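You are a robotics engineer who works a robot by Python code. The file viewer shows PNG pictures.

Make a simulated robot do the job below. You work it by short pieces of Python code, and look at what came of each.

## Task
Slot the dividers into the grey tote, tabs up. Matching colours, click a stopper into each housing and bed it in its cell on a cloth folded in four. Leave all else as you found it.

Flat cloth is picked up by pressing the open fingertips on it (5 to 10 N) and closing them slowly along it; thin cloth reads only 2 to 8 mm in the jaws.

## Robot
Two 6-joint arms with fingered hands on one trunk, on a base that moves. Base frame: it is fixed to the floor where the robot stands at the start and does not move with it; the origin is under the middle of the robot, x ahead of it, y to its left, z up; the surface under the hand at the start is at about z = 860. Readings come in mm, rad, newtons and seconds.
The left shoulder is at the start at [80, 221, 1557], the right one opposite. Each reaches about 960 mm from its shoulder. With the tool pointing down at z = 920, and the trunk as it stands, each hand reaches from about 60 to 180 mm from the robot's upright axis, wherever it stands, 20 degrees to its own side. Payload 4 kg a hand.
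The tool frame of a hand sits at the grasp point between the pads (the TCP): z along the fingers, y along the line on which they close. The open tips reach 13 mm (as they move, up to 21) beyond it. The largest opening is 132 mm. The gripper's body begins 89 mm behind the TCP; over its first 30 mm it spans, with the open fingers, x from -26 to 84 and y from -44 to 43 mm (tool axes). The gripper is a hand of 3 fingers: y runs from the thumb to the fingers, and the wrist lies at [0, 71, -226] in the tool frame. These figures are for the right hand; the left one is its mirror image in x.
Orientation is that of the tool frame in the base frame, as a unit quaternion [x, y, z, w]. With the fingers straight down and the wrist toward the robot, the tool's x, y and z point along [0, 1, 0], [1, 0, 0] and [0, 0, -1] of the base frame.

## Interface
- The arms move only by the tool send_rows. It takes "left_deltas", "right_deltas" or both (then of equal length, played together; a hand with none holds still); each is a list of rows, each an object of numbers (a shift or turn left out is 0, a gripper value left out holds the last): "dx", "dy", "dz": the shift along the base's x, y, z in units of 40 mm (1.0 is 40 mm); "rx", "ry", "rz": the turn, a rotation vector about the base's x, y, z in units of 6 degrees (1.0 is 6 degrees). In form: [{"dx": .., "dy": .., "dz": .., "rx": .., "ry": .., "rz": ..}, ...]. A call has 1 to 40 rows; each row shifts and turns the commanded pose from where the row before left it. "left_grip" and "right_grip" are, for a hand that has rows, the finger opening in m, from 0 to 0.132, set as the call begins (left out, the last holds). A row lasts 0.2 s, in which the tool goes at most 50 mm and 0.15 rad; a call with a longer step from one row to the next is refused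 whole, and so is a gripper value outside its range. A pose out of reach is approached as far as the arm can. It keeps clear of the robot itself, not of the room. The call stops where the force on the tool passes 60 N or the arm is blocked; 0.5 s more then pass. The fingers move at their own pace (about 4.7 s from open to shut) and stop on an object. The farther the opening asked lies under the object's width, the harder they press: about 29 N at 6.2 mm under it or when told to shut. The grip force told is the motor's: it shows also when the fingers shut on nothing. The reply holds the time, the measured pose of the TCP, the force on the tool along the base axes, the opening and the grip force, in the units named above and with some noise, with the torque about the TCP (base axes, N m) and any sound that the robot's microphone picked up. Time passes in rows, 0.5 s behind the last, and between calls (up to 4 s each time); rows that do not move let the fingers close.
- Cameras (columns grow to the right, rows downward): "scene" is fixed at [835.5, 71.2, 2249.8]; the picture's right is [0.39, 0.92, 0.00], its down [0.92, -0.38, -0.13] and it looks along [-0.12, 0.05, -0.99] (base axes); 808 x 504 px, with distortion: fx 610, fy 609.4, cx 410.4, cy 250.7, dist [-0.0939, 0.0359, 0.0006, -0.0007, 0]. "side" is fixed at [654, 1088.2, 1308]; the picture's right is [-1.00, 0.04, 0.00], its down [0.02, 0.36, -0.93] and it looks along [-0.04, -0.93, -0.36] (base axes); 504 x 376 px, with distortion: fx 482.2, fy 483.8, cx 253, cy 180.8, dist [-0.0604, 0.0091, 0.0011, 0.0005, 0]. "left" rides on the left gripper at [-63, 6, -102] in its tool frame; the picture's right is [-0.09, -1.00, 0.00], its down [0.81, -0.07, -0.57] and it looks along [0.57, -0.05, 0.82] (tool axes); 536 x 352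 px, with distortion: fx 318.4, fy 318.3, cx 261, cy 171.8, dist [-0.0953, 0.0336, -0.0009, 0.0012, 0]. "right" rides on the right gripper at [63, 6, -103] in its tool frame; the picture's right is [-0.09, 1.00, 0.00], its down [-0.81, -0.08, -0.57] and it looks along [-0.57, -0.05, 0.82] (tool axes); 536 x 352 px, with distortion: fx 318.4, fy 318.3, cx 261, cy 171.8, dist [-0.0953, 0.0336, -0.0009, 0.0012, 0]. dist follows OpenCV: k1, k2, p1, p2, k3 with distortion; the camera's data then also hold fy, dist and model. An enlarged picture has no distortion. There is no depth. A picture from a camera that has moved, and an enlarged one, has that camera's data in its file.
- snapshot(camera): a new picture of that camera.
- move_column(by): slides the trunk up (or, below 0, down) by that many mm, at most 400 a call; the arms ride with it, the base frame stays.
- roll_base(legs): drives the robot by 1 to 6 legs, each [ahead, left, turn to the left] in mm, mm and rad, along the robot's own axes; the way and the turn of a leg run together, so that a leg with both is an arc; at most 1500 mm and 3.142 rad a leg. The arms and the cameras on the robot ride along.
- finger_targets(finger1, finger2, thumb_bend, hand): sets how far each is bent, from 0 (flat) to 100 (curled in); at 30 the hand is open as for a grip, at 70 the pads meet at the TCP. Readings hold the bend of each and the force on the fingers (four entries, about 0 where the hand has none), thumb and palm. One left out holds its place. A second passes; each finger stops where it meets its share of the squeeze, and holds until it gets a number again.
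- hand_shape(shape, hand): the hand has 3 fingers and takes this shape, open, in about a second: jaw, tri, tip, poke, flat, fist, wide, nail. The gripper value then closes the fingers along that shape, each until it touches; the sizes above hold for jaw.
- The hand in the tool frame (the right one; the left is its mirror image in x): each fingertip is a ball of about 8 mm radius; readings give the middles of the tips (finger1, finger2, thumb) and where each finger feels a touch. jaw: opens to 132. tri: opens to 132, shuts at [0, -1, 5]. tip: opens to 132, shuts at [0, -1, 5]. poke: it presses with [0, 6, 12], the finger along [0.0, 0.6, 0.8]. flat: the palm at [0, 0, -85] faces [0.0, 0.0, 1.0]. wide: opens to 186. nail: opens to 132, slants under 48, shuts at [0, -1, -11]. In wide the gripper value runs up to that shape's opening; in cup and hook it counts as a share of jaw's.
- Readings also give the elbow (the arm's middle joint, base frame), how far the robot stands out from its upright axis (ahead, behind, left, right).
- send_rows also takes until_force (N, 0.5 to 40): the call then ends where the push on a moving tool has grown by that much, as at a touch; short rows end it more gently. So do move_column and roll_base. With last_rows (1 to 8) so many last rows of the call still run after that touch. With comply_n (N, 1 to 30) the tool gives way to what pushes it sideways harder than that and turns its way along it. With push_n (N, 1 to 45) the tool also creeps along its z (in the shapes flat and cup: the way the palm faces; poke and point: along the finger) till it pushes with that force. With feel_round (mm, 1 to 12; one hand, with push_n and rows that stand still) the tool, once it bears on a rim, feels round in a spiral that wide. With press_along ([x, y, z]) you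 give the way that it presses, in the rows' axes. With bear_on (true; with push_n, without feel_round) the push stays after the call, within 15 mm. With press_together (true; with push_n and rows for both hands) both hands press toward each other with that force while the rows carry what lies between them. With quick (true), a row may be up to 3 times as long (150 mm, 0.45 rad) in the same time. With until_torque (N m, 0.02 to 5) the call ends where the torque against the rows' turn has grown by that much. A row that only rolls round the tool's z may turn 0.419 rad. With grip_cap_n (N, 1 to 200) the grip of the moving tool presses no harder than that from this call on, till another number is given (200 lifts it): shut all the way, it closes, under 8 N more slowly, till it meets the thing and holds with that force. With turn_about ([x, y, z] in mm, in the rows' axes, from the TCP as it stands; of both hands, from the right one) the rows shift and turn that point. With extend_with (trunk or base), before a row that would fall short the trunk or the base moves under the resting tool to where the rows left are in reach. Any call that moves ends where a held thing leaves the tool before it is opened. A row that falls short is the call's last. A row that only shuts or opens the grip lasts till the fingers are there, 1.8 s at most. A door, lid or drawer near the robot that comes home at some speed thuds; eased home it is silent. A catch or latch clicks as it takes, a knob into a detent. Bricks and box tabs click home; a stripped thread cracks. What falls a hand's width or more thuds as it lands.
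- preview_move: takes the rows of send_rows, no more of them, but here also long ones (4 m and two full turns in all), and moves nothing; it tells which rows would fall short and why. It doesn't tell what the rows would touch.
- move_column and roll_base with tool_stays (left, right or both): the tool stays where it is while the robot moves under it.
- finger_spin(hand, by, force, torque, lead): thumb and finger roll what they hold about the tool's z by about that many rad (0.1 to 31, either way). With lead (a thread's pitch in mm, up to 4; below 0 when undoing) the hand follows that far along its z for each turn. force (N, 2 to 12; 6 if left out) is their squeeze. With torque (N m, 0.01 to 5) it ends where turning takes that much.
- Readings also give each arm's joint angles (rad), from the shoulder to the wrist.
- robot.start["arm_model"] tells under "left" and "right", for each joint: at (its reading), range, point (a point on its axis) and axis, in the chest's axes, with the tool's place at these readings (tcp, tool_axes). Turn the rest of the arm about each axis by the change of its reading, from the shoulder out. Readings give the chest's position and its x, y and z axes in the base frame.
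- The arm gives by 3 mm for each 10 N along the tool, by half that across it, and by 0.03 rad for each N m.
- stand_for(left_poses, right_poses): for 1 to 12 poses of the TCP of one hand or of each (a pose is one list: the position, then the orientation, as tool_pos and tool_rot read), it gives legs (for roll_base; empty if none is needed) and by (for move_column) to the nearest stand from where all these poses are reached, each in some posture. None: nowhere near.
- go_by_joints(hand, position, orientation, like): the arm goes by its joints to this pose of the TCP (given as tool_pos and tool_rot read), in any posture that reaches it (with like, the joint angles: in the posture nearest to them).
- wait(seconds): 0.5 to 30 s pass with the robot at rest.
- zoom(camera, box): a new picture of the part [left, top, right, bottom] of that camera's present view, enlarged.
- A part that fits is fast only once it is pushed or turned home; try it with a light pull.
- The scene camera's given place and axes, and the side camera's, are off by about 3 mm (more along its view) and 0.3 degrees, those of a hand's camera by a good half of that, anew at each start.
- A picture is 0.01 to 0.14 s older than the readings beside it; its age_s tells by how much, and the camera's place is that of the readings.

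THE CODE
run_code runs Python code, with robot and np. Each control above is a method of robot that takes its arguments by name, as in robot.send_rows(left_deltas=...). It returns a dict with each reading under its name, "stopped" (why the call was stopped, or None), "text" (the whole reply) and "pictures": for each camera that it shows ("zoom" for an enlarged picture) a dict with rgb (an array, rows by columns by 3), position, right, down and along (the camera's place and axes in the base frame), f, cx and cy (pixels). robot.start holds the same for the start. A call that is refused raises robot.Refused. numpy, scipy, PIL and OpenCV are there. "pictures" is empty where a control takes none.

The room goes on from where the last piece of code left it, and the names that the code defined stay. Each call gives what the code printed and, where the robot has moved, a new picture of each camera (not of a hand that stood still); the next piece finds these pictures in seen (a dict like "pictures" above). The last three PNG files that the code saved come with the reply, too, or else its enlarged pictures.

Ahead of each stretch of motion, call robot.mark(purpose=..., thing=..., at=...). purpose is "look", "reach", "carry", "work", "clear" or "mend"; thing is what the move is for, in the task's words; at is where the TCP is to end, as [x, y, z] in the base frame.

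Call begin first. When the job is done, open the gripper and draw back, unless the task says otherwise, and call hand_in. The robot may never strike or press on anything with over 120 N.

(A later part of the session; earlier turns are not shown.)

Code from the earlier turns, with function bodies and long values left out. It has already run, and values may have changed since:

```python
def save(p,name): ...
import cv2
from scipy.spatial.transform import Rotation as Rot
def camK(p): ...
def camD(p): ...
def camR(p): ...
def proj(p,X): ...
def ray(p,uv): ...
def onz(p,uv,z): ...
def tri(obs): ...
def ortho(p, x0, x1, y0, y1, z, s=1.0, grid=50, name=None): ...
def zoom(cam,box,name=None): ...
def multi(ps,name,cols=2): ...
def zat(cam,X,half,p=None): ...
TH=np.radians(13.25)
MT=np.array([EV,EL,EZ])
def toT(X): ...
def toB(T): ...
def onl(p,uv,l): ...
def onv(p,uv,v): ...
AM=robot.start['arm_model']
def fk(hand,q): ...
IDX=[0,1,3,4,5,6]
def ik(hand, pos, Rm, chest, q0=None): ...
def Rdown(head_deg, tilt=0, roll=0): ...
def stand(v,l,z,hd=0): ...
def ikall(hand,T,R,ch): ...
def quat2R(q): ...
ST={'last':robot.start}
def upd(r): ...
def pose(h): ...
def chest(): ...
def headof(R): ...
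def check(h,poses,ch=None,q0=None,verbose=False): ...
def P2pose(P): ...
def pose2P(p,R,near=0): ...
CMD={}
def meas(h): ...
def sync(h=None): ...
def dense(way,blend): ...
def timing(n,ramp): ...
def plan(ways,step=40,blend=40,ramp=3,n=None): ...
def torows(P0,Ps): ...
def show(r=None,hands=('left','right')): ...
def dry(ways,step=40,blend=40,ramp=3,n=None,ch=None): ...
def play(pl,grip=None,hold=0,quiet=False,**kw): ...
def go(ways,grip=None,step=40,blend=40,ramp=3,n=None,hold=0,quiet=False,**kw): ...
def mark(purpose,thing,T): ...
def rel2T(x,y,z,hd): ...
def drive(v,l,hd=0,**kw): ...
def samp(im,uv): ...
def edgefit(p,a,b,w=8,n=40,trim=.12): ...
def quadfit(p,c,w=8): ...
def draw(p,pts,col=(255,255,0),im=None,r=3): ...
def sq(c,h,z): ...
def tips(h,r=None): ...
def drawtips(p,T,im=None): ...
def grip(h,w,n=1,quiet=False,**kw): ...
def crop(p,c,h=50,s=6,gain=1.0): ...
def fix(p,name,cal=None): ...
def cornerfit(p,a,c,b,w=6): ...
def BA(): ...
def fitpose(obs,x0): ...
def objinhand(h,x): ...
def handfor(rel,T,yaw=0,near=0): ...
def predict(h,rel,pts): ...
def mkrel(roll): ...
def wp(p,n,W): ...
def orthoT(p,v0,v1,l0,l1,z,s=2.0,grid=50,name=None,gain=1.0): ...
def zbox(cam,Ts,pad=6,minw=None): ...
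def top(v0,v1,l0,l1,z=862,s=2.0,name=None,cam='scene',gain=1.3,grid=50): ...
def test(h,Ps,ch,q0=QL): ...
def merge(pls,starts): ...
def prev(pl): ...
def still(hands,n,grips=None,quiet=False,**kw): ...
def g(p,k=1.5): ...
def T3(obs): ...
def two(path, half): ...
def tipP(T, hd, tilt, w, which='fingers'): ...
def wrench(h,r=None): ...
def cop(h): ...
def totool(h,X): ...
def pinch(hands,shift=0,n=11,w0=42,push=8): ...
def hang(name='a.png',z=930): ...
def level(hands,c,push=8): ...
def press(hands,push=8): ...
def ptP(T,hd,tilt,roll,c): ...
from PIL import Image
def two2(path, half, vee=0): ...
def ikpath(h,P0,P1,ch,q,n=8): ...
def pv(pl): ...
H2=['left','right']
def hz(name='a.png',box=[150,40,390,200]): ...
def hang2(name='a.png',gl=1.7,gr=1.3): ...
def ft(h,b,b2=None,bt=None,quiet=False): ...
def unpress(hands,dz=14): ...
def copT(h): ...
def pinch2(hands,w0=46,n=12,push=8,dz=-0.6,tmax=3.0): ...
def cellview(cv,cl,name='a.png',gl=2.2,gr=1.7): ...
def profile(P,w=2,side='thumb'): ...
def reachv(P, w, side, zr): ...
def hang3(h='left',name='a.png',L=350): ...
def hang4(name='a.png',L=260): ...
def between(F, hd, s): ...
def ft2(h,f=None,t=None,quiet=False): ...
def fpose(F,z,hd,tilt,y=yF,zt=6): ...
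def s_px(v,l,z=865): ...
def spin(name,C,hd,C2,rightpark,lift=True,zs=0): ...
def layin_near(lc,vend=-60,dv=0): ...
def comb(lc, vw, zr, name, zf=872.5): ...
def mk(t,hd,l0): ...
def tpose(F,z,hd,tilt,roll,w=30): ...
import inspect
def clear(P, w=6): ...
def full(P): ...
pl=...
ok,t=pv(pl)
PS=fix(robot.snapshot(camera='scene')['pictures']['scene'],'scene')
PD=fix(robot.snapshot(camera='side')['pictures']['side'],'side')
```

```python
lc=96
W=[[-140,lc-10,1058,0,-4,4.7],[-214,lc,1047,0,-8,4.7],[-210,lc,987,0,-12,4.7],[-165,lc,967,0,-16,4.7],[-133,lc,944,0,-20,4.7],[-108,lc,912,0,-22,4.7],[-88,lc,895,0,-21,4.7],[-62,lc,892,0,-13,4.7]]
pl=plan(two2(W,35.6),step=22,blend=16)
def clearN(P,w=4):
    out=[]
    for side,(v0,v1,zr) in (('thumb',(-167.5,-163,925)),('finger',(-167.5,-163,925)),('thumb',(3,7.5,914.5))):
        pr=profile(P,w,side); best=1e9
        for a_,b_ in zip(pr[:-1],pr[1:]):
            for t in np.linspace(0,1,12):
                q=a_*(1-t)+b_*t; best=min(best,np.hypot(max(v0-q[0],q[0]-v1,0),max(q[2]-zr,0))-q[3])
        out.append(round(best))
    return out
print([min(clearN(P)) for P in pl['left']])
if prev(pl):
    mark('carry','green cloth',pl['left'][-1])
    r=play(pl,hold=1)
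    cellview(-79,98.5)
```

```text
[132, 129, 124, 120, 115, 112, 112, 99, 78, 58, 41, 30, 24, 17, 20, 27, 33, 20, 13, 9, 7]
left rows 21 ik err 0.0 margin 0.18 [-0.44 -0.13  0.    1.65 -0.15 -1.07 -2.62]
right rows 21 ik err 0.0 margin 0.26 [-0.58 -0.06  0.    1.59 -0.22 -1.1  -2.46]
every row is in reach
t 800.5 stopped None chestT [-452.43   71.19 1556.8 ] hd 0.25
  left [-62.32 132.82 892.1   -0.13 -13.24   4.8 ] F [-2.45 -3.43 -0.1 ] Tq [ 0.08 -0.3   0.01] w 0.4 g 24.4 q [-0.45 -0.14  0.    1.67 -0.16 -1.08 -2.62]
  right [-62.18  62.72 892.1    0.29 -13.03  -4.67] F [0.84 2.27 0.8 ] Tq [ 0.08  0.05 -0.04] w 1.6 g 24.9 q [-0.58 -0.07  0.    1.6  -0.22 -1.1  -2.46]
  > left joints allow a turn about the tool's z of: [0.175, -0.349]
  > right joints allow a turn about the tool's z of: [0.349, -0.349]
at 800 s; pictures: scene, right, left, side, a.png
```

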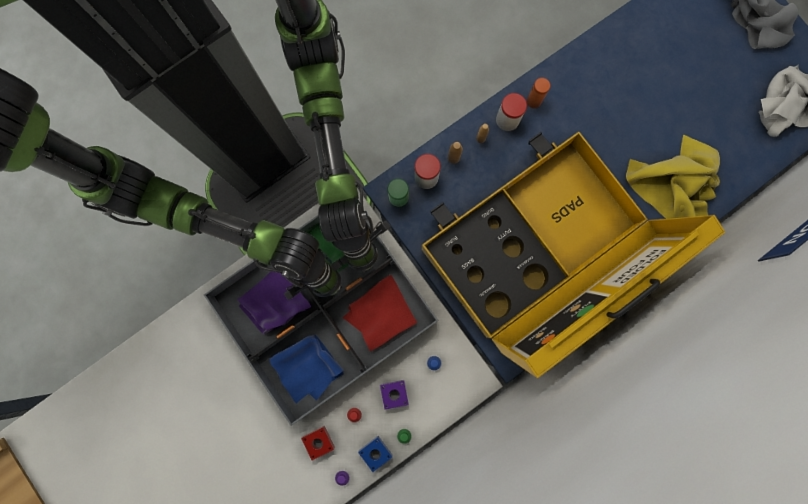

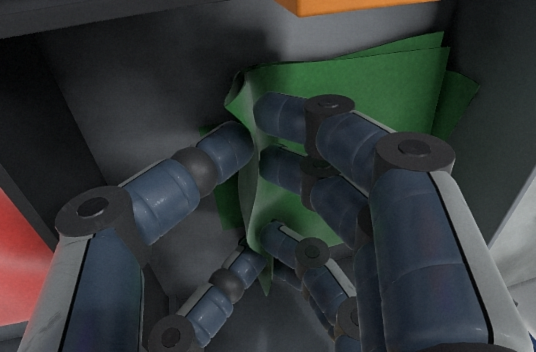

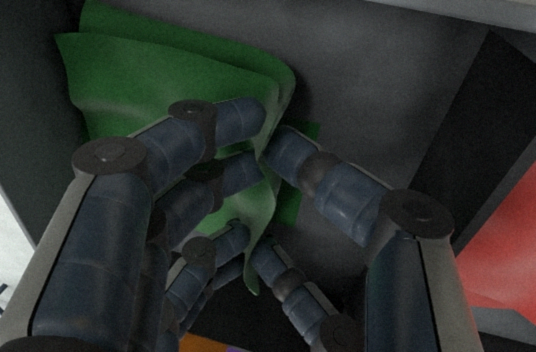

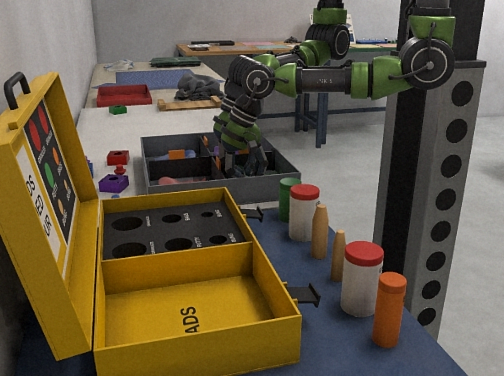

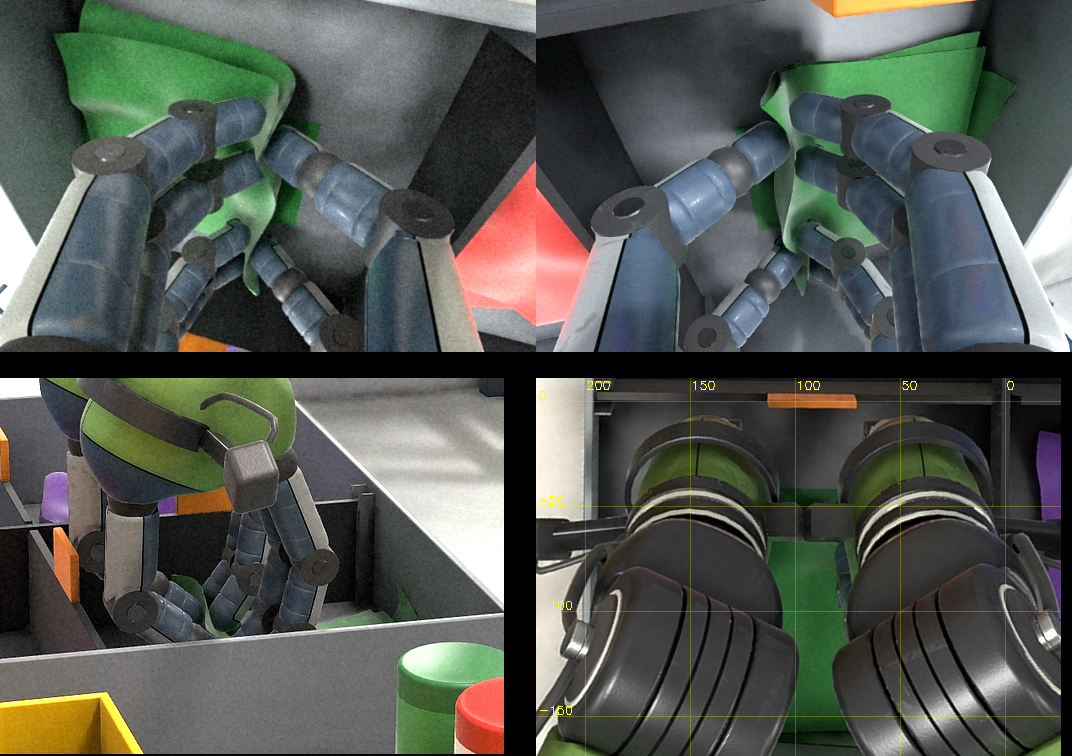

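```python
lc=96.5
pl=plan(two2([[-55,lc,890,0,-5,4.7],[-48.5,lc,889,0,3,4.7]],35.6),n=6,blend=4)
print([min(clearN(P)) for P in pl['left']])
W=[]
for t in (8,18,26):
    R=Rdown(0,t); zt=(R@np.array([0,16.5,4.8]))[2]-8-0.9
    z=872.5-zt
    P=np.array([0,0,z,0,t,0.]); v=3-7-reachv(P,18,'thumb',914.5); W.append([v,lc,z,0,t,4.7])
W+=[[W[-1][0]-1,lc,W[-1][2]+25,0,24,4.7],[W[-1][0]-16,lc,968,0,10,4.7]]
print(np.round(W,0))
keep=dict(CMD)
for h in H2: CMD[h]=pl[h][-1].copy()
pl2=plan(two2(W,35.8),step=16,blend=4,n=14)
pl2={h:np.r_[CMD[h][None]+[0,0,0,0,1.5,0],p] for h,p in pl2.items()}
CMD.update(keep)
print([min(clearN(P,18)) for P in pl2['left']],np.abs(np.diff(pl2['left'][:,4])).max())
ok,t=pv({h:np.r_[pl[h],pl2[h]] for h in H2}); print(ok,t[:300])
```

```text
[7, 7, 7, 8, 9, 9]
[[-47.  96. 888.   0.   8.   5.]
 [-40.  96. 891.   0.  18.   5.]
 [-35.  96. 893.   0.  26.   5.]
 [-36.  96. 918.   0.  24.   5.]
 [-51.  96. 968.   0.  10.   5.]]
[5, 5, 6, 7, 7, 7, 7, 7, 9, 16, 25, 37, 46, 52, 55] 3.7549931600921163
True every row is in reach
left fingertips at the last pose, as now bent (base frame): [[621.0, 33.0, 962.0], [629.0, 11.0, 964.0], [639.0, 25.0, 967.0]]
right fingertips at the last pose, as now bent (base frame): [[641.0, -60.0, 962.0], [636.0, -36.0, 962.0], [655.0, -44.0, 967.0]]
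at 800 s; pictures: scene, side
```

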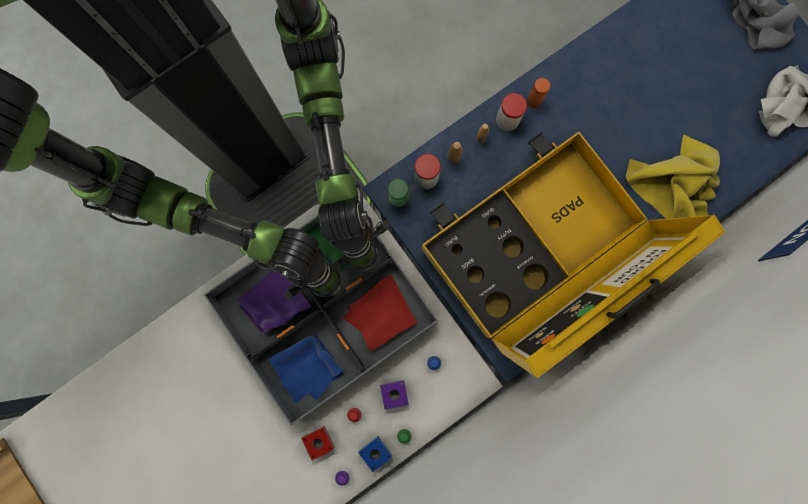

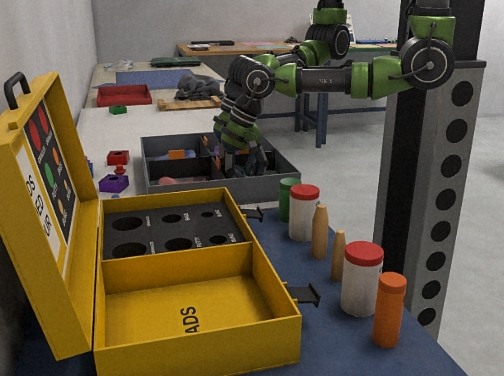

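```python
sh=np.array([0,-1.5,0,0,0,0])
mark('carry','green cloth',pl['left'][-1])
r=play({h:pl[h]+sh for h in H2},quiet=True); print(r['stopped'],[np.array(r[h+'_contact_force'])@MT.T for h in H2])
mark('clear','green cloth',pl2['left'][-1])
r=play({h:pl2[h]+sh for h in H2},grip={'left':18,'right':18},hold=1)
cellview(-79,98.5)
a=orthoT(fix(robot.snapshot(camera='left')['pictures']['left'],'left'),-170,10,0,200,872,2.7,25,None,2.3)
b=orthoT(fix(robot.snapshot(camera='right')['pictures']['right'],'right'),-170,10,0,200,872,2.7,25,None,1.9)
multi([a,b],'b.png')
```

```text
None [array([-1.35, -2.66, -0.6 ]), array([0.79, 2.48, 0.8 ])]
t 805.6 stopped None chestT [-453.33   71.3  1556.8 ] hd 0.25
  left [-51.67 132.67 968.2   -0.03  10.25   4.63] F [-1.04 -0.06 -1.  ] Tq [-0.02 -0.21  0.02] w 19.1 g 0.0 q [-0.59 -0.34  0.    1.98 -0.5  -0.89 -2.37]
  right [-51.48  60.61 967.8    0.13  10.27  -4.61] F [-0.25  0.26  0.1 ] Tq [-0.06 -0.06 -0.03] w 18.3 g 0.1 q [-0.73 -0.26  0.    1.92 -0.6  -0.98 -2.23]
  > left joints allow a turn about the tool's z of: [0.349, -0.349]
  > right joints allow a turn about the tool's z of: [0.349, -0.524]
at 806 s; pictures: scene, right, left, side, a.png, b.png
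```

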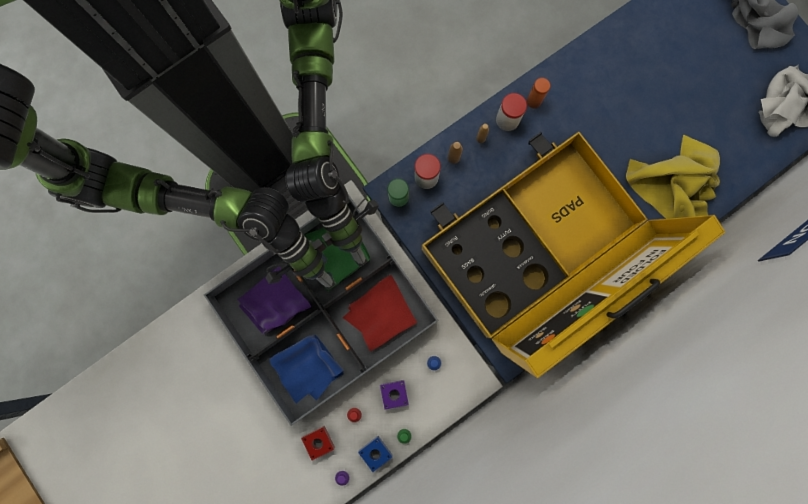

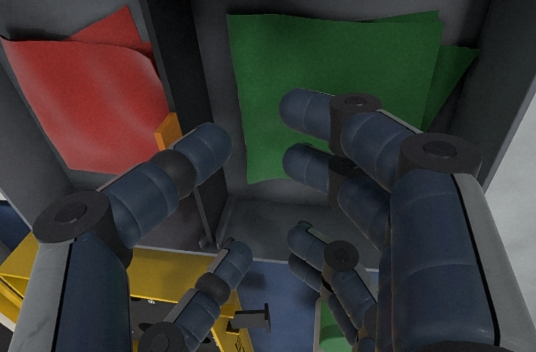

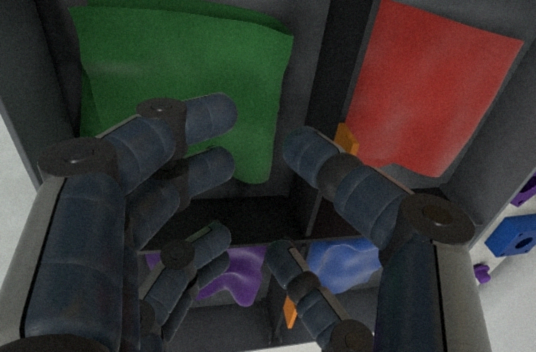

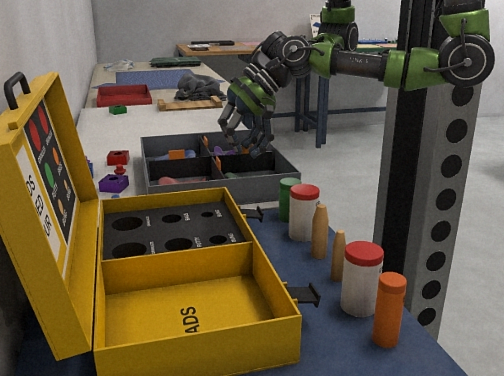

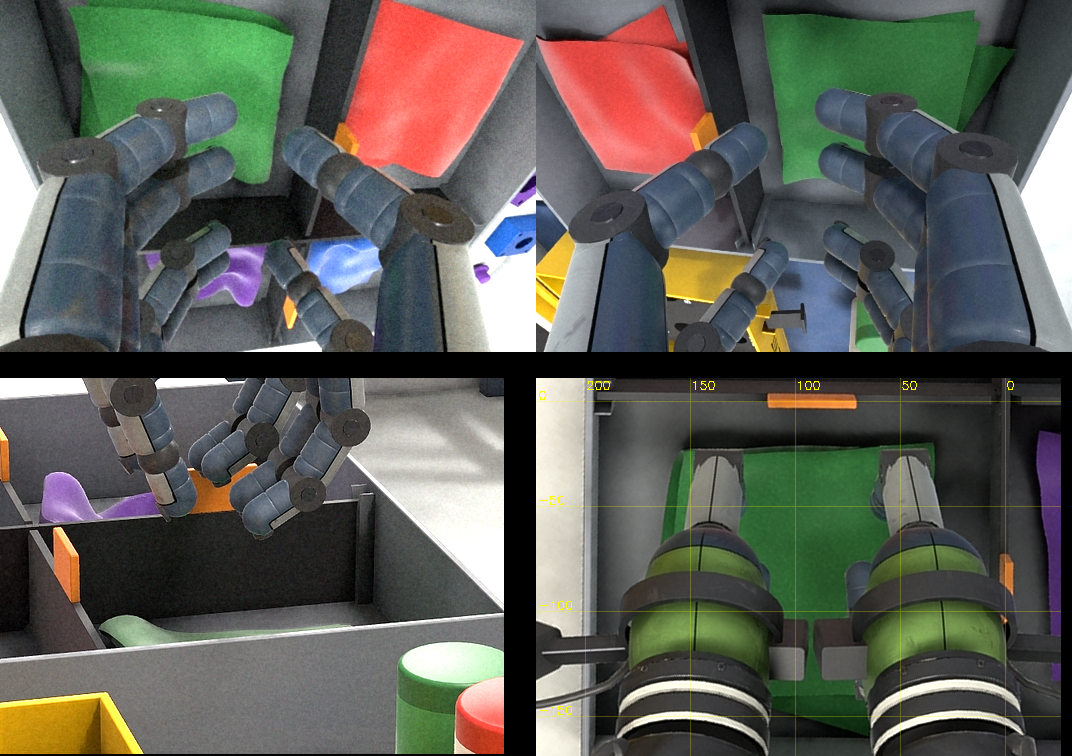

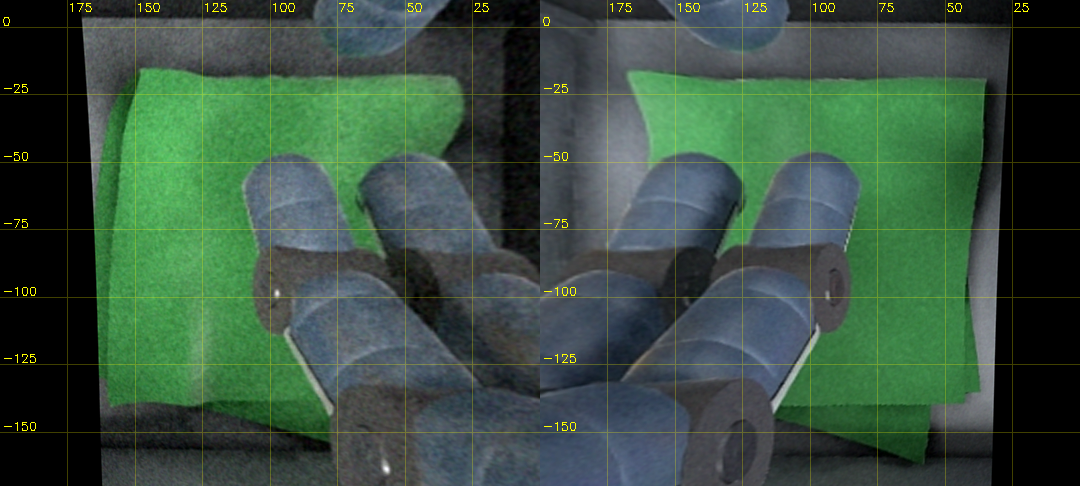

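```python
top(190,400,-240,180,886,2.6,'a.png',gain=1.4,grid=25)
z=zoom('side',[60,120,170,202]); Image.fromarray(cv2.resize(g(z,1.7),None,fx=2,fy=2,interpolation=cv2.INTER_CUBIC)).save('b.png')
PD=fix(robot.snapshot(camera='side')['pictures']['side'],'side')
Image.fromarray(cv2.resize(g(PD,1.6),None,fx=2,fy=2,interpolation=cv2.INTER_CUBIC)).save('c.png')
print(toT(PD['position']),toT(PS['position']))
```

```text
[ 216.99 1165.92 1307.06] [ 160.63  133.7  2250.01]
at 806 s; pictures: a.png, b.png, c.png
```

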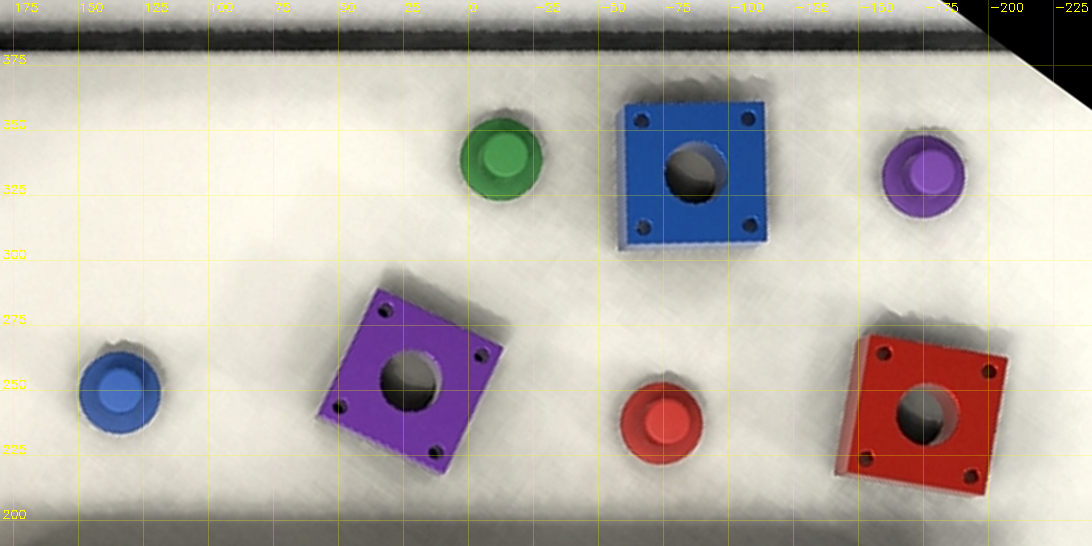

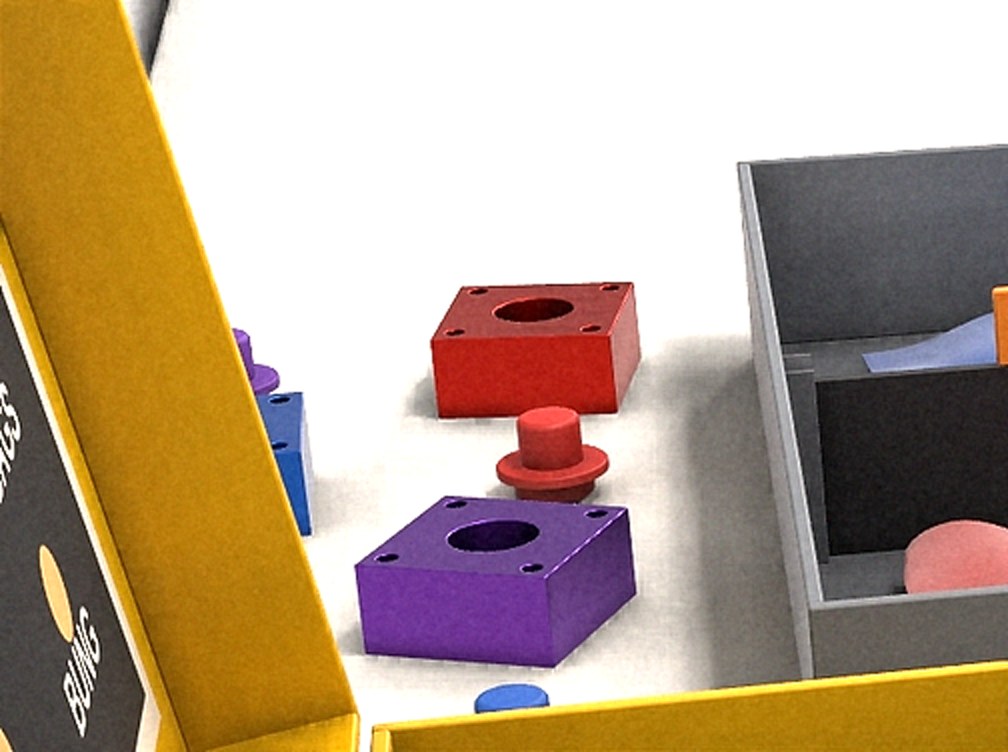

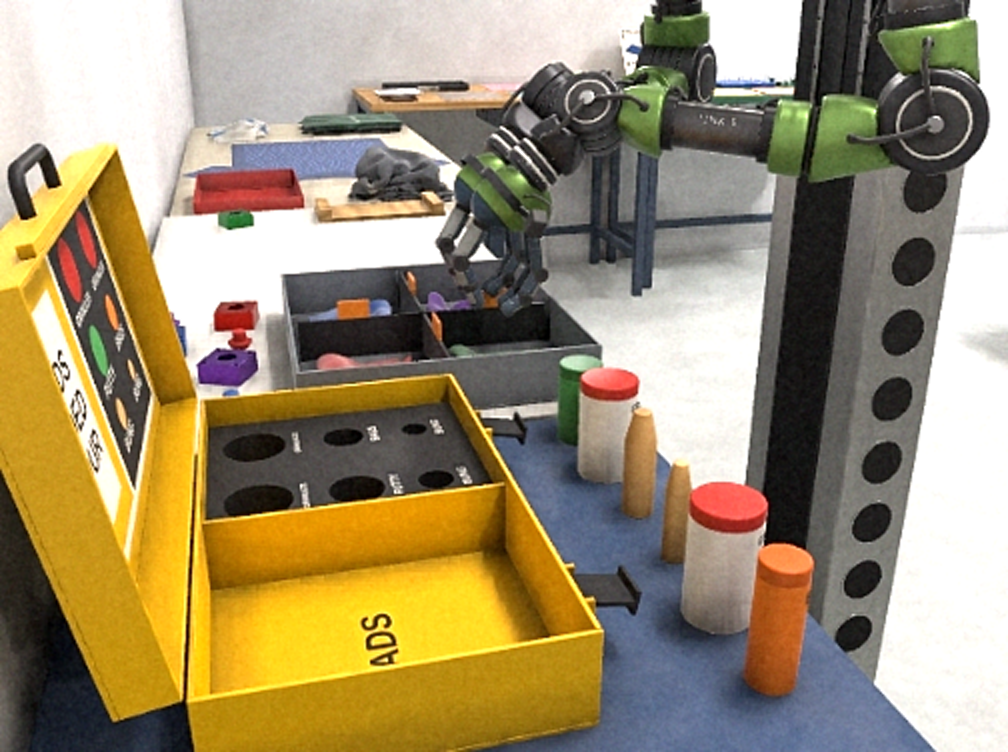

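```python
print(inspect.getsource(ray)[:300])
fl=toT(onz(PD,[(480,115.5),(500,114.5),(370,120),(290,125)],0)); print('far wall floor',fl)
lw=fl[:,1].mean()
print('corner',onl(PD,[(93,0),(96,55)],lw))
# lid top corners
print('lid top right(near tote)',T3([(PS,(538,377)),(PD,(57,72))]))
print('lid top left',T3([(PS,(724,230)),(PD,(6,141))]))
z=zoom('scene',[380,400,500,475]); Image.fromarray(g(z,1.5)).save('a.png')
z=zoom('side',[60,0,200,105]); Image.fromarray(cv2.resize(g(z,1.5),None,fx=2,fy=2)).save('b.png')
```

```text
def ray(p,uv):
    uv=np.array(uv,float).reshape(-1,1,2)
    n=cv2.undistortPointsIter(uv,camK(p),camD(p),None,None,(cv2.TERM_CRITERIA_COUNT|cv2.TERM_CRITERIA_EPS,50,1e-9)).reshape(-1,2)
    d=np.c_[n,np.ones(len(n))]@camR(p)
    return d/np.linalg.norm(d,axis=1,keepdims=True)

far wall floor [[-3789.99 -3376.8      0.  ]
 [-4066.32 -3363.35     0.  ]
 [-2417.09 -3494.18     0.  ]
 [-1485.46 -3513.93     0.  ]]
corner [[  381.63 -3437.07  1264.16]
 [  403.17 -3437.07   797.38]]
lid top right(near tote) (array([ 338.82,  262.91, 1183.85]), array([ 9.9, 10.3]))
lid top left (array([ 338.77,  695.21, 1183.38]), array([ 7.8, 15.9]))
at 806 s; pictures: a.png, b.png
```

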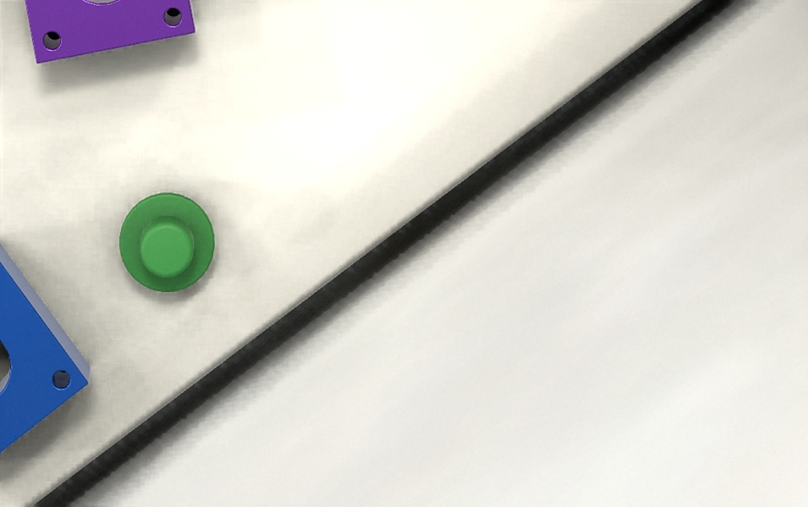

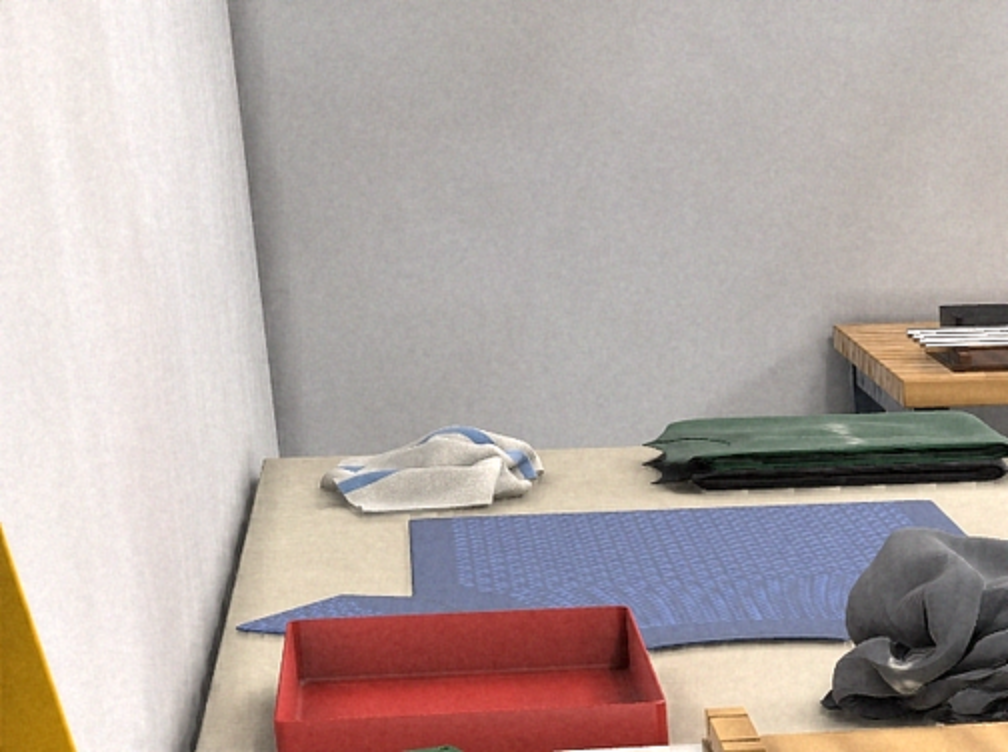

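```python
POS=dict(rs=(237,-76,886),rh=(240,-177,900),rc=(92,102,912),bs=(249,134,886),bh=(333,-86,900),bc=(88,-100,912),ps=(333,-177,886),ph=(253,22,900),pc=(-73,-80,912),gs=(339,-13,886),gc=(-80,100,912))
def ikbest(h,P,ch):
    best=None
    sg=1 if h=='left' else -1
    for q0 in ([-0.4,0.4,0,1.0,-0.4,-1.2,-1.6],[-0.3,0.0,0,1.8,-0.3,-1.5,-2.2]):
        q,e=ik(h,*P2pose(np.array(P,float)),ch,q0)
        rg=np.array(AM[h]['range']); m=np.minimum(q-rg[:,0],rg[:,1]-q)[IDX].min()
        sc=(m if e<0.5 else -e)
        if best is None or sc>best[0]: best=(sc,q)
        if sc>0: break
    return best
import itertools
for zc in (1400,1330,1270):
  for ls in (70,-50):
    ch=(toB([-450,ls,zc]),TH)
    print('trunk',zc,'l',ls)
    for h in H2:
        sg=1 if h=='left' else -1
        row=[]
        for k,p in POS.items():
            res=[(round(ikbest(h,[*p,sg*hd,0,0],ch)[0],2),hd) for hd in ((45,60) if k[1]!='c' else (0,30,60))]
            row.append('%s %s'%(k,max(res)))
        print('  ',h,' | '.join(row).replace('np.float64',''))
```

```text
trunk 1400 l 70
   left rs ((-24.18), 45) | rh ((-63.55), 45) | rc ((0.46), 30) | bs ((0.68), 45) | bh ((-76.8), 45) | bc ((0.64), 0) | ps ((-116.8), 45) | ph ((0.45), 45) | pc ((0.45), 0) | gs ((-59.54), 45) | gc ((0.37), 0)
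   right rs ((0.68), 45) | rh ((0.71), 45) | rc ((0.43), 30) | bs ((-2.88), 45) | bh ((-0.99), 45) | bc ((0.53), 30) | ps ((0.33), 45) | ph ((0.65), 45) | pc ((0.29), 30) | gs ((-19.35), 45) | gc ((0.48), 0)
trunk 1400 l -50
   left rs ((0.67), 45) | rh ((-14.94), 45) | rc ((0.55), 30) | bs ((0.72), 45) | bh ((-38.28), 45) | bc ((0.44), 0) | ps ((-70.39), 45) | ph ((0.65), 45) | pc ((0.49), 0) | gs ((-27.89), 45) | gc ((0.28), 30)
   right rs ((0.65), 45) | rh ((0.64), 45) | rc ((0.61), 0) | bs ((-46.37), 45) | bh ((-21.1), 45) | bc ((0.47), 30) | ps ((-8.53), 45) | ph ((-3.88), 45) | pc ((0.38), 0) | gs ((-46.82), 45) | gc ((0.44), 0)
trunk 1330 l 70
   left rs ((-7.53), 45) | rh ((-47.84), 45) | rc ((0.31), 30) | bs ((0.52), 45) | bh ((-60.56), 45) | bc ((0.53), 0) | ps ((-99.22), 45) | ph ((0.53), 45) | pc ((0.29), 0) | gs ((-42.33), 45) | gc ((0.23), 0)
   right rs ((0.52), 45) | rh ((0.56), 45) | rc ((0.34), 0) | bs ((0.56), 45) | bh ((0.67), 45) | bc ((0.38), 30) | ps ((0.73), 45) | ph ((0.5), 45) | pc ((0.15), 30) | gs ((-2.2), 45) | gc ((0.3), 0)
trunk 1330 l -50
   left rs ((0.49), 45) | rh ((0.29), 45) | rc ((0.37), 30) | bs ((0.57), 45) | bh ((-22.21), 45) | bc ((0.37), 0) | ps ((-53.17), 45) | ph ((0.5), 45) | pc ((0.31), 0) | gs ((-10.73), 45) | gc ((0.13), 30)
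   right rs ((0.49), 45) | rh ((0.49), 45) | rc ((0.53), 0) | bs ((-29.71), 45) | bh ((-5.06), 45) | bc ((0.31), 30) | ps ((0.55), 45) | ph ((0.56), 45) | pc ((0.25), 0) | gs ((-29.68), 45) | gc ((0.28), 0)
trunk 1270 l 70
   left rs ((0.4), 45) | rh ((-38.23), 45) | rc ((0.18), 30) | bs ((0.4), 45) | bh ((-50.62), 45) | bc ((0.4), 0) | ps ((-88.17), 45) | ph ((0.4), 45) | pc ((0.15), 0) | gs ((-31.64), 45) | gc ((0.14), 0)
   right rs ((0.4), 45) | rh ((0.43), 45) | rc ((0.28), 0) | bs ((0.43), 45) | bh ((0.62), 45) | bc ((0.23), 30) | ps ((0.68), 45) | ph ((0.38), 45) | pc ((0.05), 30) | gs ((0.55), 45) | gc ((0.13), 0)
trunk 1270 l -50
   left rs ((0.38), 45) | rh ((0.45), 45) | rc ((0.22), 30) | bs ((0.44), 45) | bh ((-12.41), 45) | bc ((0.31), 0) | ps ((-42.45), 45) | ph ((0.38), 45) | pc ((0.14), 0) | gs ((0.18), 45) | gc ((0.03), 30)
   right rs ((0.37), 45) | rh ((0.37), 45) | rc ((0.4), 0) | bs ((-19.32), 45) | bh ((0.46), 45) | bc ((0.17), 30) | ps ((0.64), 45) | ph ((0.43), 45) | pc ((0.15), 0) | gs ((-19.05), 45) | gc ((0.14), 0)
at 806 s; pictures: none, as the robot has not moved
```

```python
def arm(h,P,ch,q0=None):
    q,e=ik(h,*P2pose(np.array(P,float)),ch,q0 if q0 is not None else [-0.3,0.2,0,1.4,-0.3,-1.4,-1.9])
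    rg=np.array(AM[h]['range']); m=np.minimum(q-rg[:,0],rg[:,1]-q)[IDX].min()
    pts=np.array(fk(h,q)[2]); Rc=Rot.from_euler('z',ch[1]).as_matrix()
    return q,e,m,toT(pts@Rc.T+ch[0])
cp,chh=chest()
q,e,m,pts=arm('right',meas('right'),(cp,chh),ST['last']['right_joint angles']); print(np.round(pts),toT(ST['last']['right_elbow']))
for zc in (1300,):
    ch=(np.r_[cp[:2],zc],chh)
    for k,P in [('rs',[237,-76,886,-60]),('rs+',[237,-76,960,-60]),('rh',[240,-177,900,-60]),('rh+',[240,-177,1000,-50]),('mid',[150,-20,1000,-30]),('rc+',[92,102,990,-20]),('rc',[92,102,912,-20]),('bs',[249,134,886,-30]),('bh',[333,-86,900,-48]),('bc',[88,-100,912,-20]),('ps',[333,-177,886,-48]),('ph',[253,22,900,-45]),('p1',[60,-30,995,-30]),('p2',[-50,-70,975,-30]),('pc',[-73,-80,912,-30]),('gs',[339,-13,886,-48]),('gc+',[-80,100,990,0]),('gc',[-80,100,912,0])]:
        q,e,m,pts=arm('right',P+[0,0],ch); print(k,round(e,1),round(m,2),'elbow',np.round(pts[3]),'wrist',np.round(pts[5]))
    for P in ([-150,360,1080,0,55,0],[-200,380,1060,0,50,0],[-120,330,1080,0,50,0]):
        for z_ in (1557,1430,zc):
            q,e,m,pts=arm('left',P,(np.r_[cp[:2],z_],chh),[-0.2,-0.5,0,2.0,-0.2,-0.5,-2.8]); print(P,z_,round(e,1),round(m,2),np.round(q,2),'elbow',np.round(pts[3]),'wrist',np.round(pts[5]))
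```

```text
[[-378. -151. 1661.]
 [-377. -151. 1557.]
 [-398. -169. 1448.]
 [-417. -187. 1184.]
 [-334. -112. 1156.]
 [-161.   42. 1176.]
 [-107.   47. 1132.]] [-416.8  -188.49 1185.  ]
rs 0.0 0.34 elbow [-123.  -91. 1028.] wrist [ 202.  -15. 1112.]
rs+ 0.0 0.21 elbow [-105.  -87. 1047.] wrist [ 202.  -15. 1186.]
rh 0.0 0.39 elbow [-123. -135. 1022.] wrist [ 205. -116. 1126.]
rh+ 0.0 0.28 elbow [ -99. -137. 1046.] wrist [ 195. -123. 1226.]
mid 0.0 0.16 elbow [-159.  -73. 1003.] wrist [  89.   15. 1226.]
rc+ 0.0 0.14 elbow [-193.  -24.  997.] wrist [  26.  126. 1216.]
rc 0.0 0.3 elbow [-223.  -45.  973.] wrist [  26.  126. 1138.]
bs 0.0 0.61 elbow [-110.    0. 1081.] wrist [ 188.  169. 1112.]
bh 0.0 0.67 elbow [ -53.  -93. 1117.] wrist [ 286.  -33. 1126.]
bc 0.0 0.26 elbow [-258. -128.  943.] wrist [  22.  -76. 1138.]
ps 0.0 0.74 elbow [ -58. -138. 1100.] wrist [ 286. -124. 1112.]
ph 0.0 0.44 elbow [-111.  -49. 1054.] wrist [ 203.   72. 1126.]
p1 0.0 0.04 elbow [-216.  -84.  966.] wrist [  -1.    5. 1221.]
p2 4.4 0.0 elbow [-313. -123.  930.] wrist [-115.  -35. 1197.]
pc 0.0 0.1 elbow [-381. -152.  923.] wrist [-134.  -45. 1138.]
gs 0.0 0.24 elbow [ -30.  -52. 1191.] wrist [ 292.   40. 1112.]
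gc+ 0.5 0.0 elbow [-293.  -58.  945.] wrist [-151.  100. 1215.]
gc 0.0 0.22 elbow [-334. -103.  929.] wrist [-151.  100. 1138.]
[-150, 360, 1080, 0, 55, 0] 1557 0.0 0.32 [ 1.53 -0.83  0.    2.14 -1.48  1.56 -1.84] elbow [-388.   40. 1277.] wrist [-375.  360. 1151.]
[-150, 360, 1080, 0, 55, 0] 1430 0.0 0.03 [ 1.52 -0.92  0.    2.54 -1.49  1.52 -1.52] elbow [-390.   17. 1172.] wrist [-375.  360. 1151.]
[-150, 360, 1080, 0, 55, 0] 1300 74.0 0.0 [ 1.62 -0.73  0.    2.57 -1.2   1.64 -1.24] elbow [-365.   70.  995.] wrist [-385.  409. 1049.]
[-200, 380, 1060, 0, 50, 0] 1557 63.3 0.0 [ 0.32 -1.06  0.    2.18 -0.26  0.43 -3.  ] elbow [-671.  194. 1340.] wrist [-395.  286. 1157.]
[-200, 380, 1060, 0, 50, 0] 1430 10.2 0.0 [ 1.87 -0.81  0.    2.52 -1.55  1.89 -1.42] elbow [-306.   58. 1143.] wrist [-408.  387. 1155.]
[-200, 380, 1060, 0, 50, 0] 1300 65.8 0.0 [ 1.87 -0.56  0.    2.57 -1.19  1.88 -0.98] elbow [-329.  133.  962.] wrist [-426.  444. 1073.]
[-120, 330, 1080, 0, 50, 0] 1557 0.0 0.26 [ 0.77 -0.89  0.    2.21 -1.33  0.8  -1.91] elbow [-569.  105. 1291.] wrist [-338.  330. 1171.]
[-120, 330, 1080, 0, 50, 0] 1430 8.6 0.0 [ 0.82 -0.97  0.    2.57 -1.56  0.82 -1.55] elbow [-574.   81. 1185.] wrist [-340.  332. 1158.]
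[-120, 330, 1080, 0, 50, 0] 1300 92.5 0.0 [ 1.22 -0.83  0.    2.57 -1.27  1.3  -1.46] elbow [-464.   54. 1020.] wrist [-347.  377. 1038.]
at 806 s; pictures: none, as the robot has not moved
```

```python
ch=(np.r_[cp[:2],1370],chh)
for k,P in [('rs',[237,-76,886,-55]),('rh',[240,-177,900,-55]),('rh+',[240,-177,1000,-50]),('mid',[150,-20,1000,-30]),('rc+',[92,102,990,-20]),('rc',[92,102,912,-20]),('bs',[249,134,886,-25]),('bh',[333,-86,896,-48]),('bc',[88,-100,912,-20]),('ps',[333,-177,886,-48]),('ph',[253,22,900,-45]),('p1',[60,-30,995,-30]),('p2',[-50,-70,975,-30]),('pc',[-73,-80,912,-30]),('gs+',[339,-13,960,-48])]:
    q,e,m,pts=arm('right',P+[0,0],ch); print(k,round(e,1),round(m,2),'elbow',np.round(pts[3]),'q3',round(q[3],2))
sync()
pl=plan({'left':[[-130,150,990,0,8,2],[-250,215,990,0,3,0],[-335,340,960,0,0,0]],'right':[[40,20,1030,-15,5,-2],[170,-50,1090,-42,0,0],[237.5,-76.3,1103,-55,0,0]]},step=30,blend=40)
print(prev(pl))
```

```text
rs 0.0 0.53 elbow [-138.  -95. 1085.] q3 1.15
rh 0.0 0.57 elbow [-141. -138. 1077.] q3 1.24
rh+ 0.0 0.4 elbow [-123. -138. 1093.] q3 1.43
mid 0.0 0.31 elbow [-190.  -84. 1050.] q3 1.76
rc+ 0.0 0.29 elbow [-221.  -43. 1045.] q3 1.77
rc 0.0 0.46 elbow [-244.  -59. 1030.] q3 1.66
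bs 0.0 0.72 elbow [-114.   -3. 1144.] q3 0.76
bh 0.0 0.37 elbow [ -42.  -91. 1208.] q3 0.4
bc 0.0 0.32 elbow [-290. -134. 1004.] q3 1.94
ps 0.0 0.49 elbow [ -51. -138. 1182.] q3 0.53
ph 0.0 0.59 elbow [-118.  -51. 1115.] q3 0.98
p1 0.0 0.2 elbow [-257. -101. 1016.] q3 2.06
p2 0.0 0.18 elbow [-363. -145.  994.] q3 2.39
pc 0.0 0.23 elbow [-422. -170.  996.] q3 2.33
gs+ 0.0 0.3 elbow [ -33.  -53. 1252.] q3 0.33
left rows 16 ik err 11.9 margin 0.00 [-1.02 -1.15  0.    2.25 -0.78 -0.9  -1.68]
right rows 16 ik err 0.0 margin 0.46 [-0.22  0.62  0.    1.22 -0.64 -1.54 -2.03]
left hand would fall short: row 13 (row 13: joint 1 at its end (1 is at the shoulder); short by 18.0 mm and 0.0 rad; no clear posture reaches the last pose from here; it does with the base -71.0 mm ahead and 71.0 to the left; it does with the tool turned by [-0.262, -0.052, 0.0] rad about the base axes; with extend_with the robot looks for a place from which the rows are in reach)
False
at 806 s; pictures: scene, side
```

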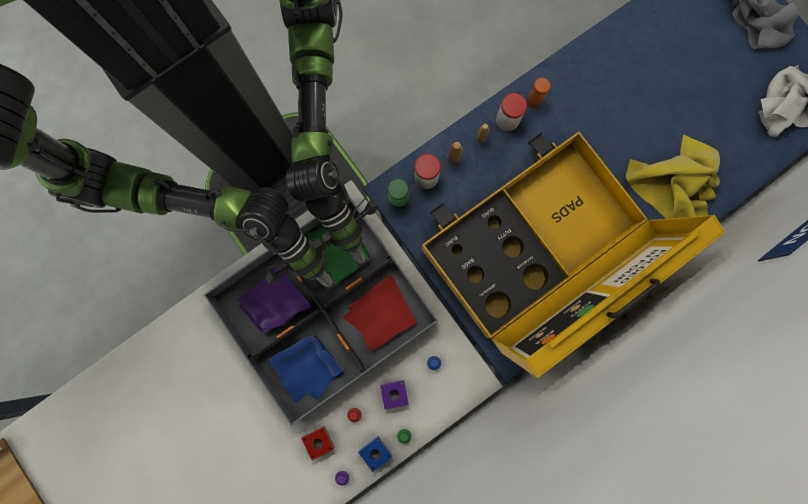

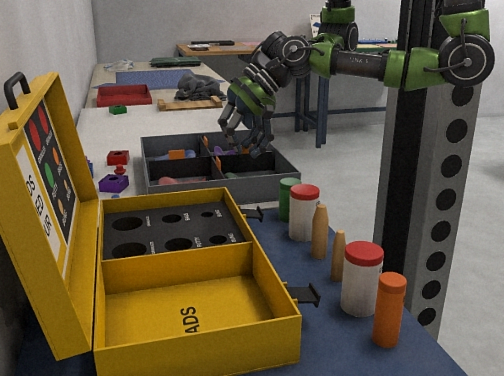

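```python
pl=plan({'left':[[-130,150,990,0,6,2],[-255,215,975,0,-6,0],[-330,300,900,0,-12,0],[-335,320,850,0,-10,0]],'right':[[40,20,1030,-15,5,-2],[170,-50,1090,-42,0,0],[237.5,-76.3,1103,-55,0,0]]},step=32,blend=40)
if prev(pl):
    mark('reach','red stopper',[237.5,-76.3,886])
    r=play(pl,grip={'right':28},hold=1)
    print(toT(r['left_elbow']),r['stands out'])
```

```text
left rows 16 ik err 18.7 margin 0.00 [-0.03 -0.88  0.    1.92 -0.16 -0.52 -3.  ]
right rows 16 ik err 0.0 margin 0.46 [-0.22  0.62  0.    1.22 -0.64 -1.54 -2.03]
left hand would fall short: row 13, 14, 15 (row 13: joint 6 at its end (1 is at the shoulder); short by 17.0 mm and 0.0 rad; another posture of the arm reaches the last pose; with extend_with the robot looks for a place from which the rows are in reach)
at 806 s; pictures: scene, side
```

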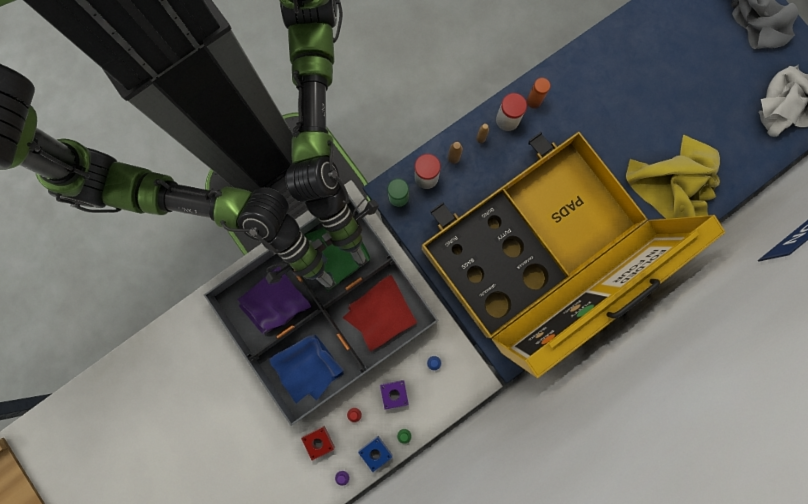

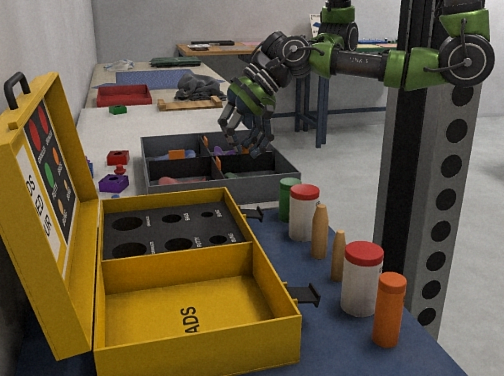

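```python
pl=plan({'left':[[-130,150,990,6,6,2],[-255,210,975,20,-6,0],[-330,280,900,30,-12,0],[-335,290,860,32,-10,0]],'right':[[40,20,1030,-15,5,-2],[170,-50,1090,-42,0,0],[237.5,-76.3,1103,-55,0,0]]},step=32,blend=40)
if prev(pl):
    mark('reach','red stopper',[237.5,-76.3,886])
    r=play(pl,grip={'right':28},hold=1)
    print(toT(r['left_elbow']),r['stands out'])
```

```text
left rows 16 ik err 0.0 margin 0.27 [-0.81 -0.87  0.    1.96 -0.59 -1.06 -1.49]
right rows 16 ik err 0.0 margin 0.46 [-0.22  0.62  0.    1.22 -0.64 -1.54 -2.03]
every row is in reach
t 809.9 stopped None chestT [-452.01   72.53 1556.8 ] hd 0.25
  left [-334.45  290.8   860.1    31.91  -10.29    0.03] F [-0.53 -0.49 -0.5 ] Tq [ 0.1  -0.11  0.02] w 19.1 g 0.1 q [-0.9  -0.87  0.    1.96 -0.59 -1.1  -1.41]
  right [ 237.9   -75.64 1103.2   -54.94    0.01    0.26] F [-0.21 -0.46  0.1 ] Tq [ 0.06 -0.06 -0.04] w 27.7 g 0.2 q [-0.22  0.61  0.    1.25 -0.64 -1.55 -2.05]
  > left joints allow a turn about the tool's z of: [0.175, -2.094]
  > right joints allow a turn about the tool's z of: [0.873, -0.873]
[-539.73  497.96 1287.  ] [740.0, 290.0, 510.0, 300.0]
at 810 s; pictures: scene, right, left, side
```

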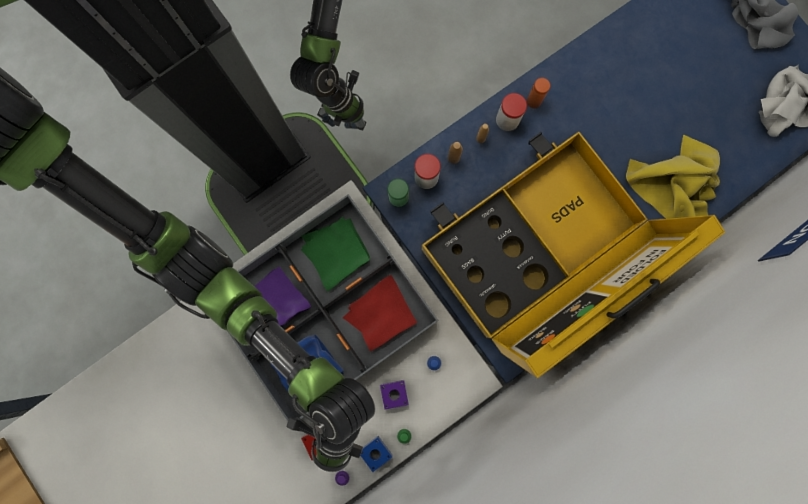

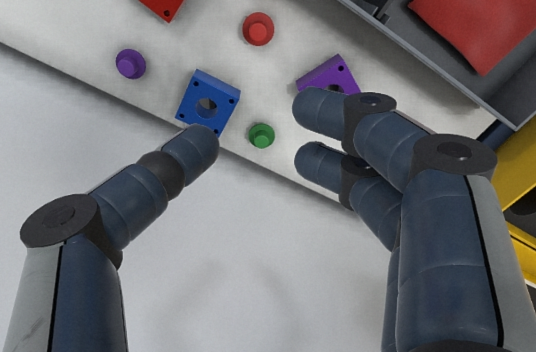

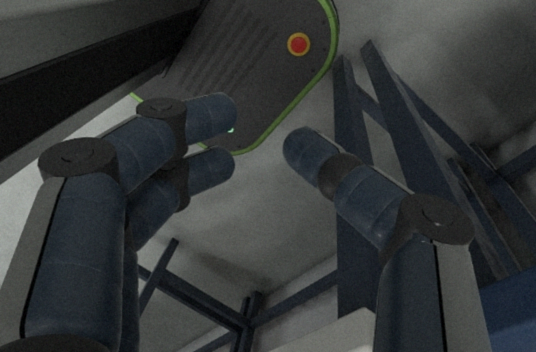

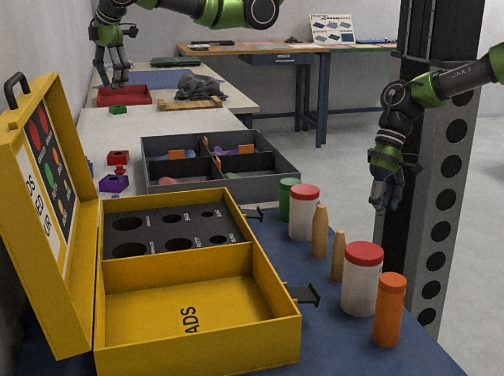

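```python
PR_hi=fix(robot.snapshot(camera='right')['pictures']['right'],'right')
ZR_hi=fix(zoom('right',[100,0,370,177]),'right')
a=orthoT(ZR_hi,190,400,-240,80,886,2.6,25,'b.png',1.3)
r=upd(robot.move_column(by=-187)); sync(); show(r)
zr=fix(zoom('right',[160,40,360,172]),'right')
Image.fromarray(cv2.resize(g(zr,1.4),None,fx=2,fy=2,interpolation=cv2.INTER_CUBIC)).save('a.png')
orthoT(zr,205,270,-110,-45,886,10,5,'c.png',1.3)
```

```text
t 812.8 stopped None chestT [-452.61   72.16 1369.7 ] hd 0.25
  left [-334.94  290.91  673.7    31.91  -10.18   -0.02] F [-0.28 -0.76 -0.4 ] Tq [ 0.13 -0.06  0.03] w 19.1 g 0.0 q [-0.89 -0.87  0.    1.97 -0.59 -1.1  -1.42]
  right [237.31 -76.84 916.6  -54.84   0.01   0.26] F [0.34 0.13 0.8 ] Tq [-0.    0.03 -0.03] w 27.7 g 0.2 q [-0.22  0.61  0.    1.25 -0.64 -1.55 -2.05]
at 813 s; pictures: scene, right, left, side, b.png, a.png, c.png
```

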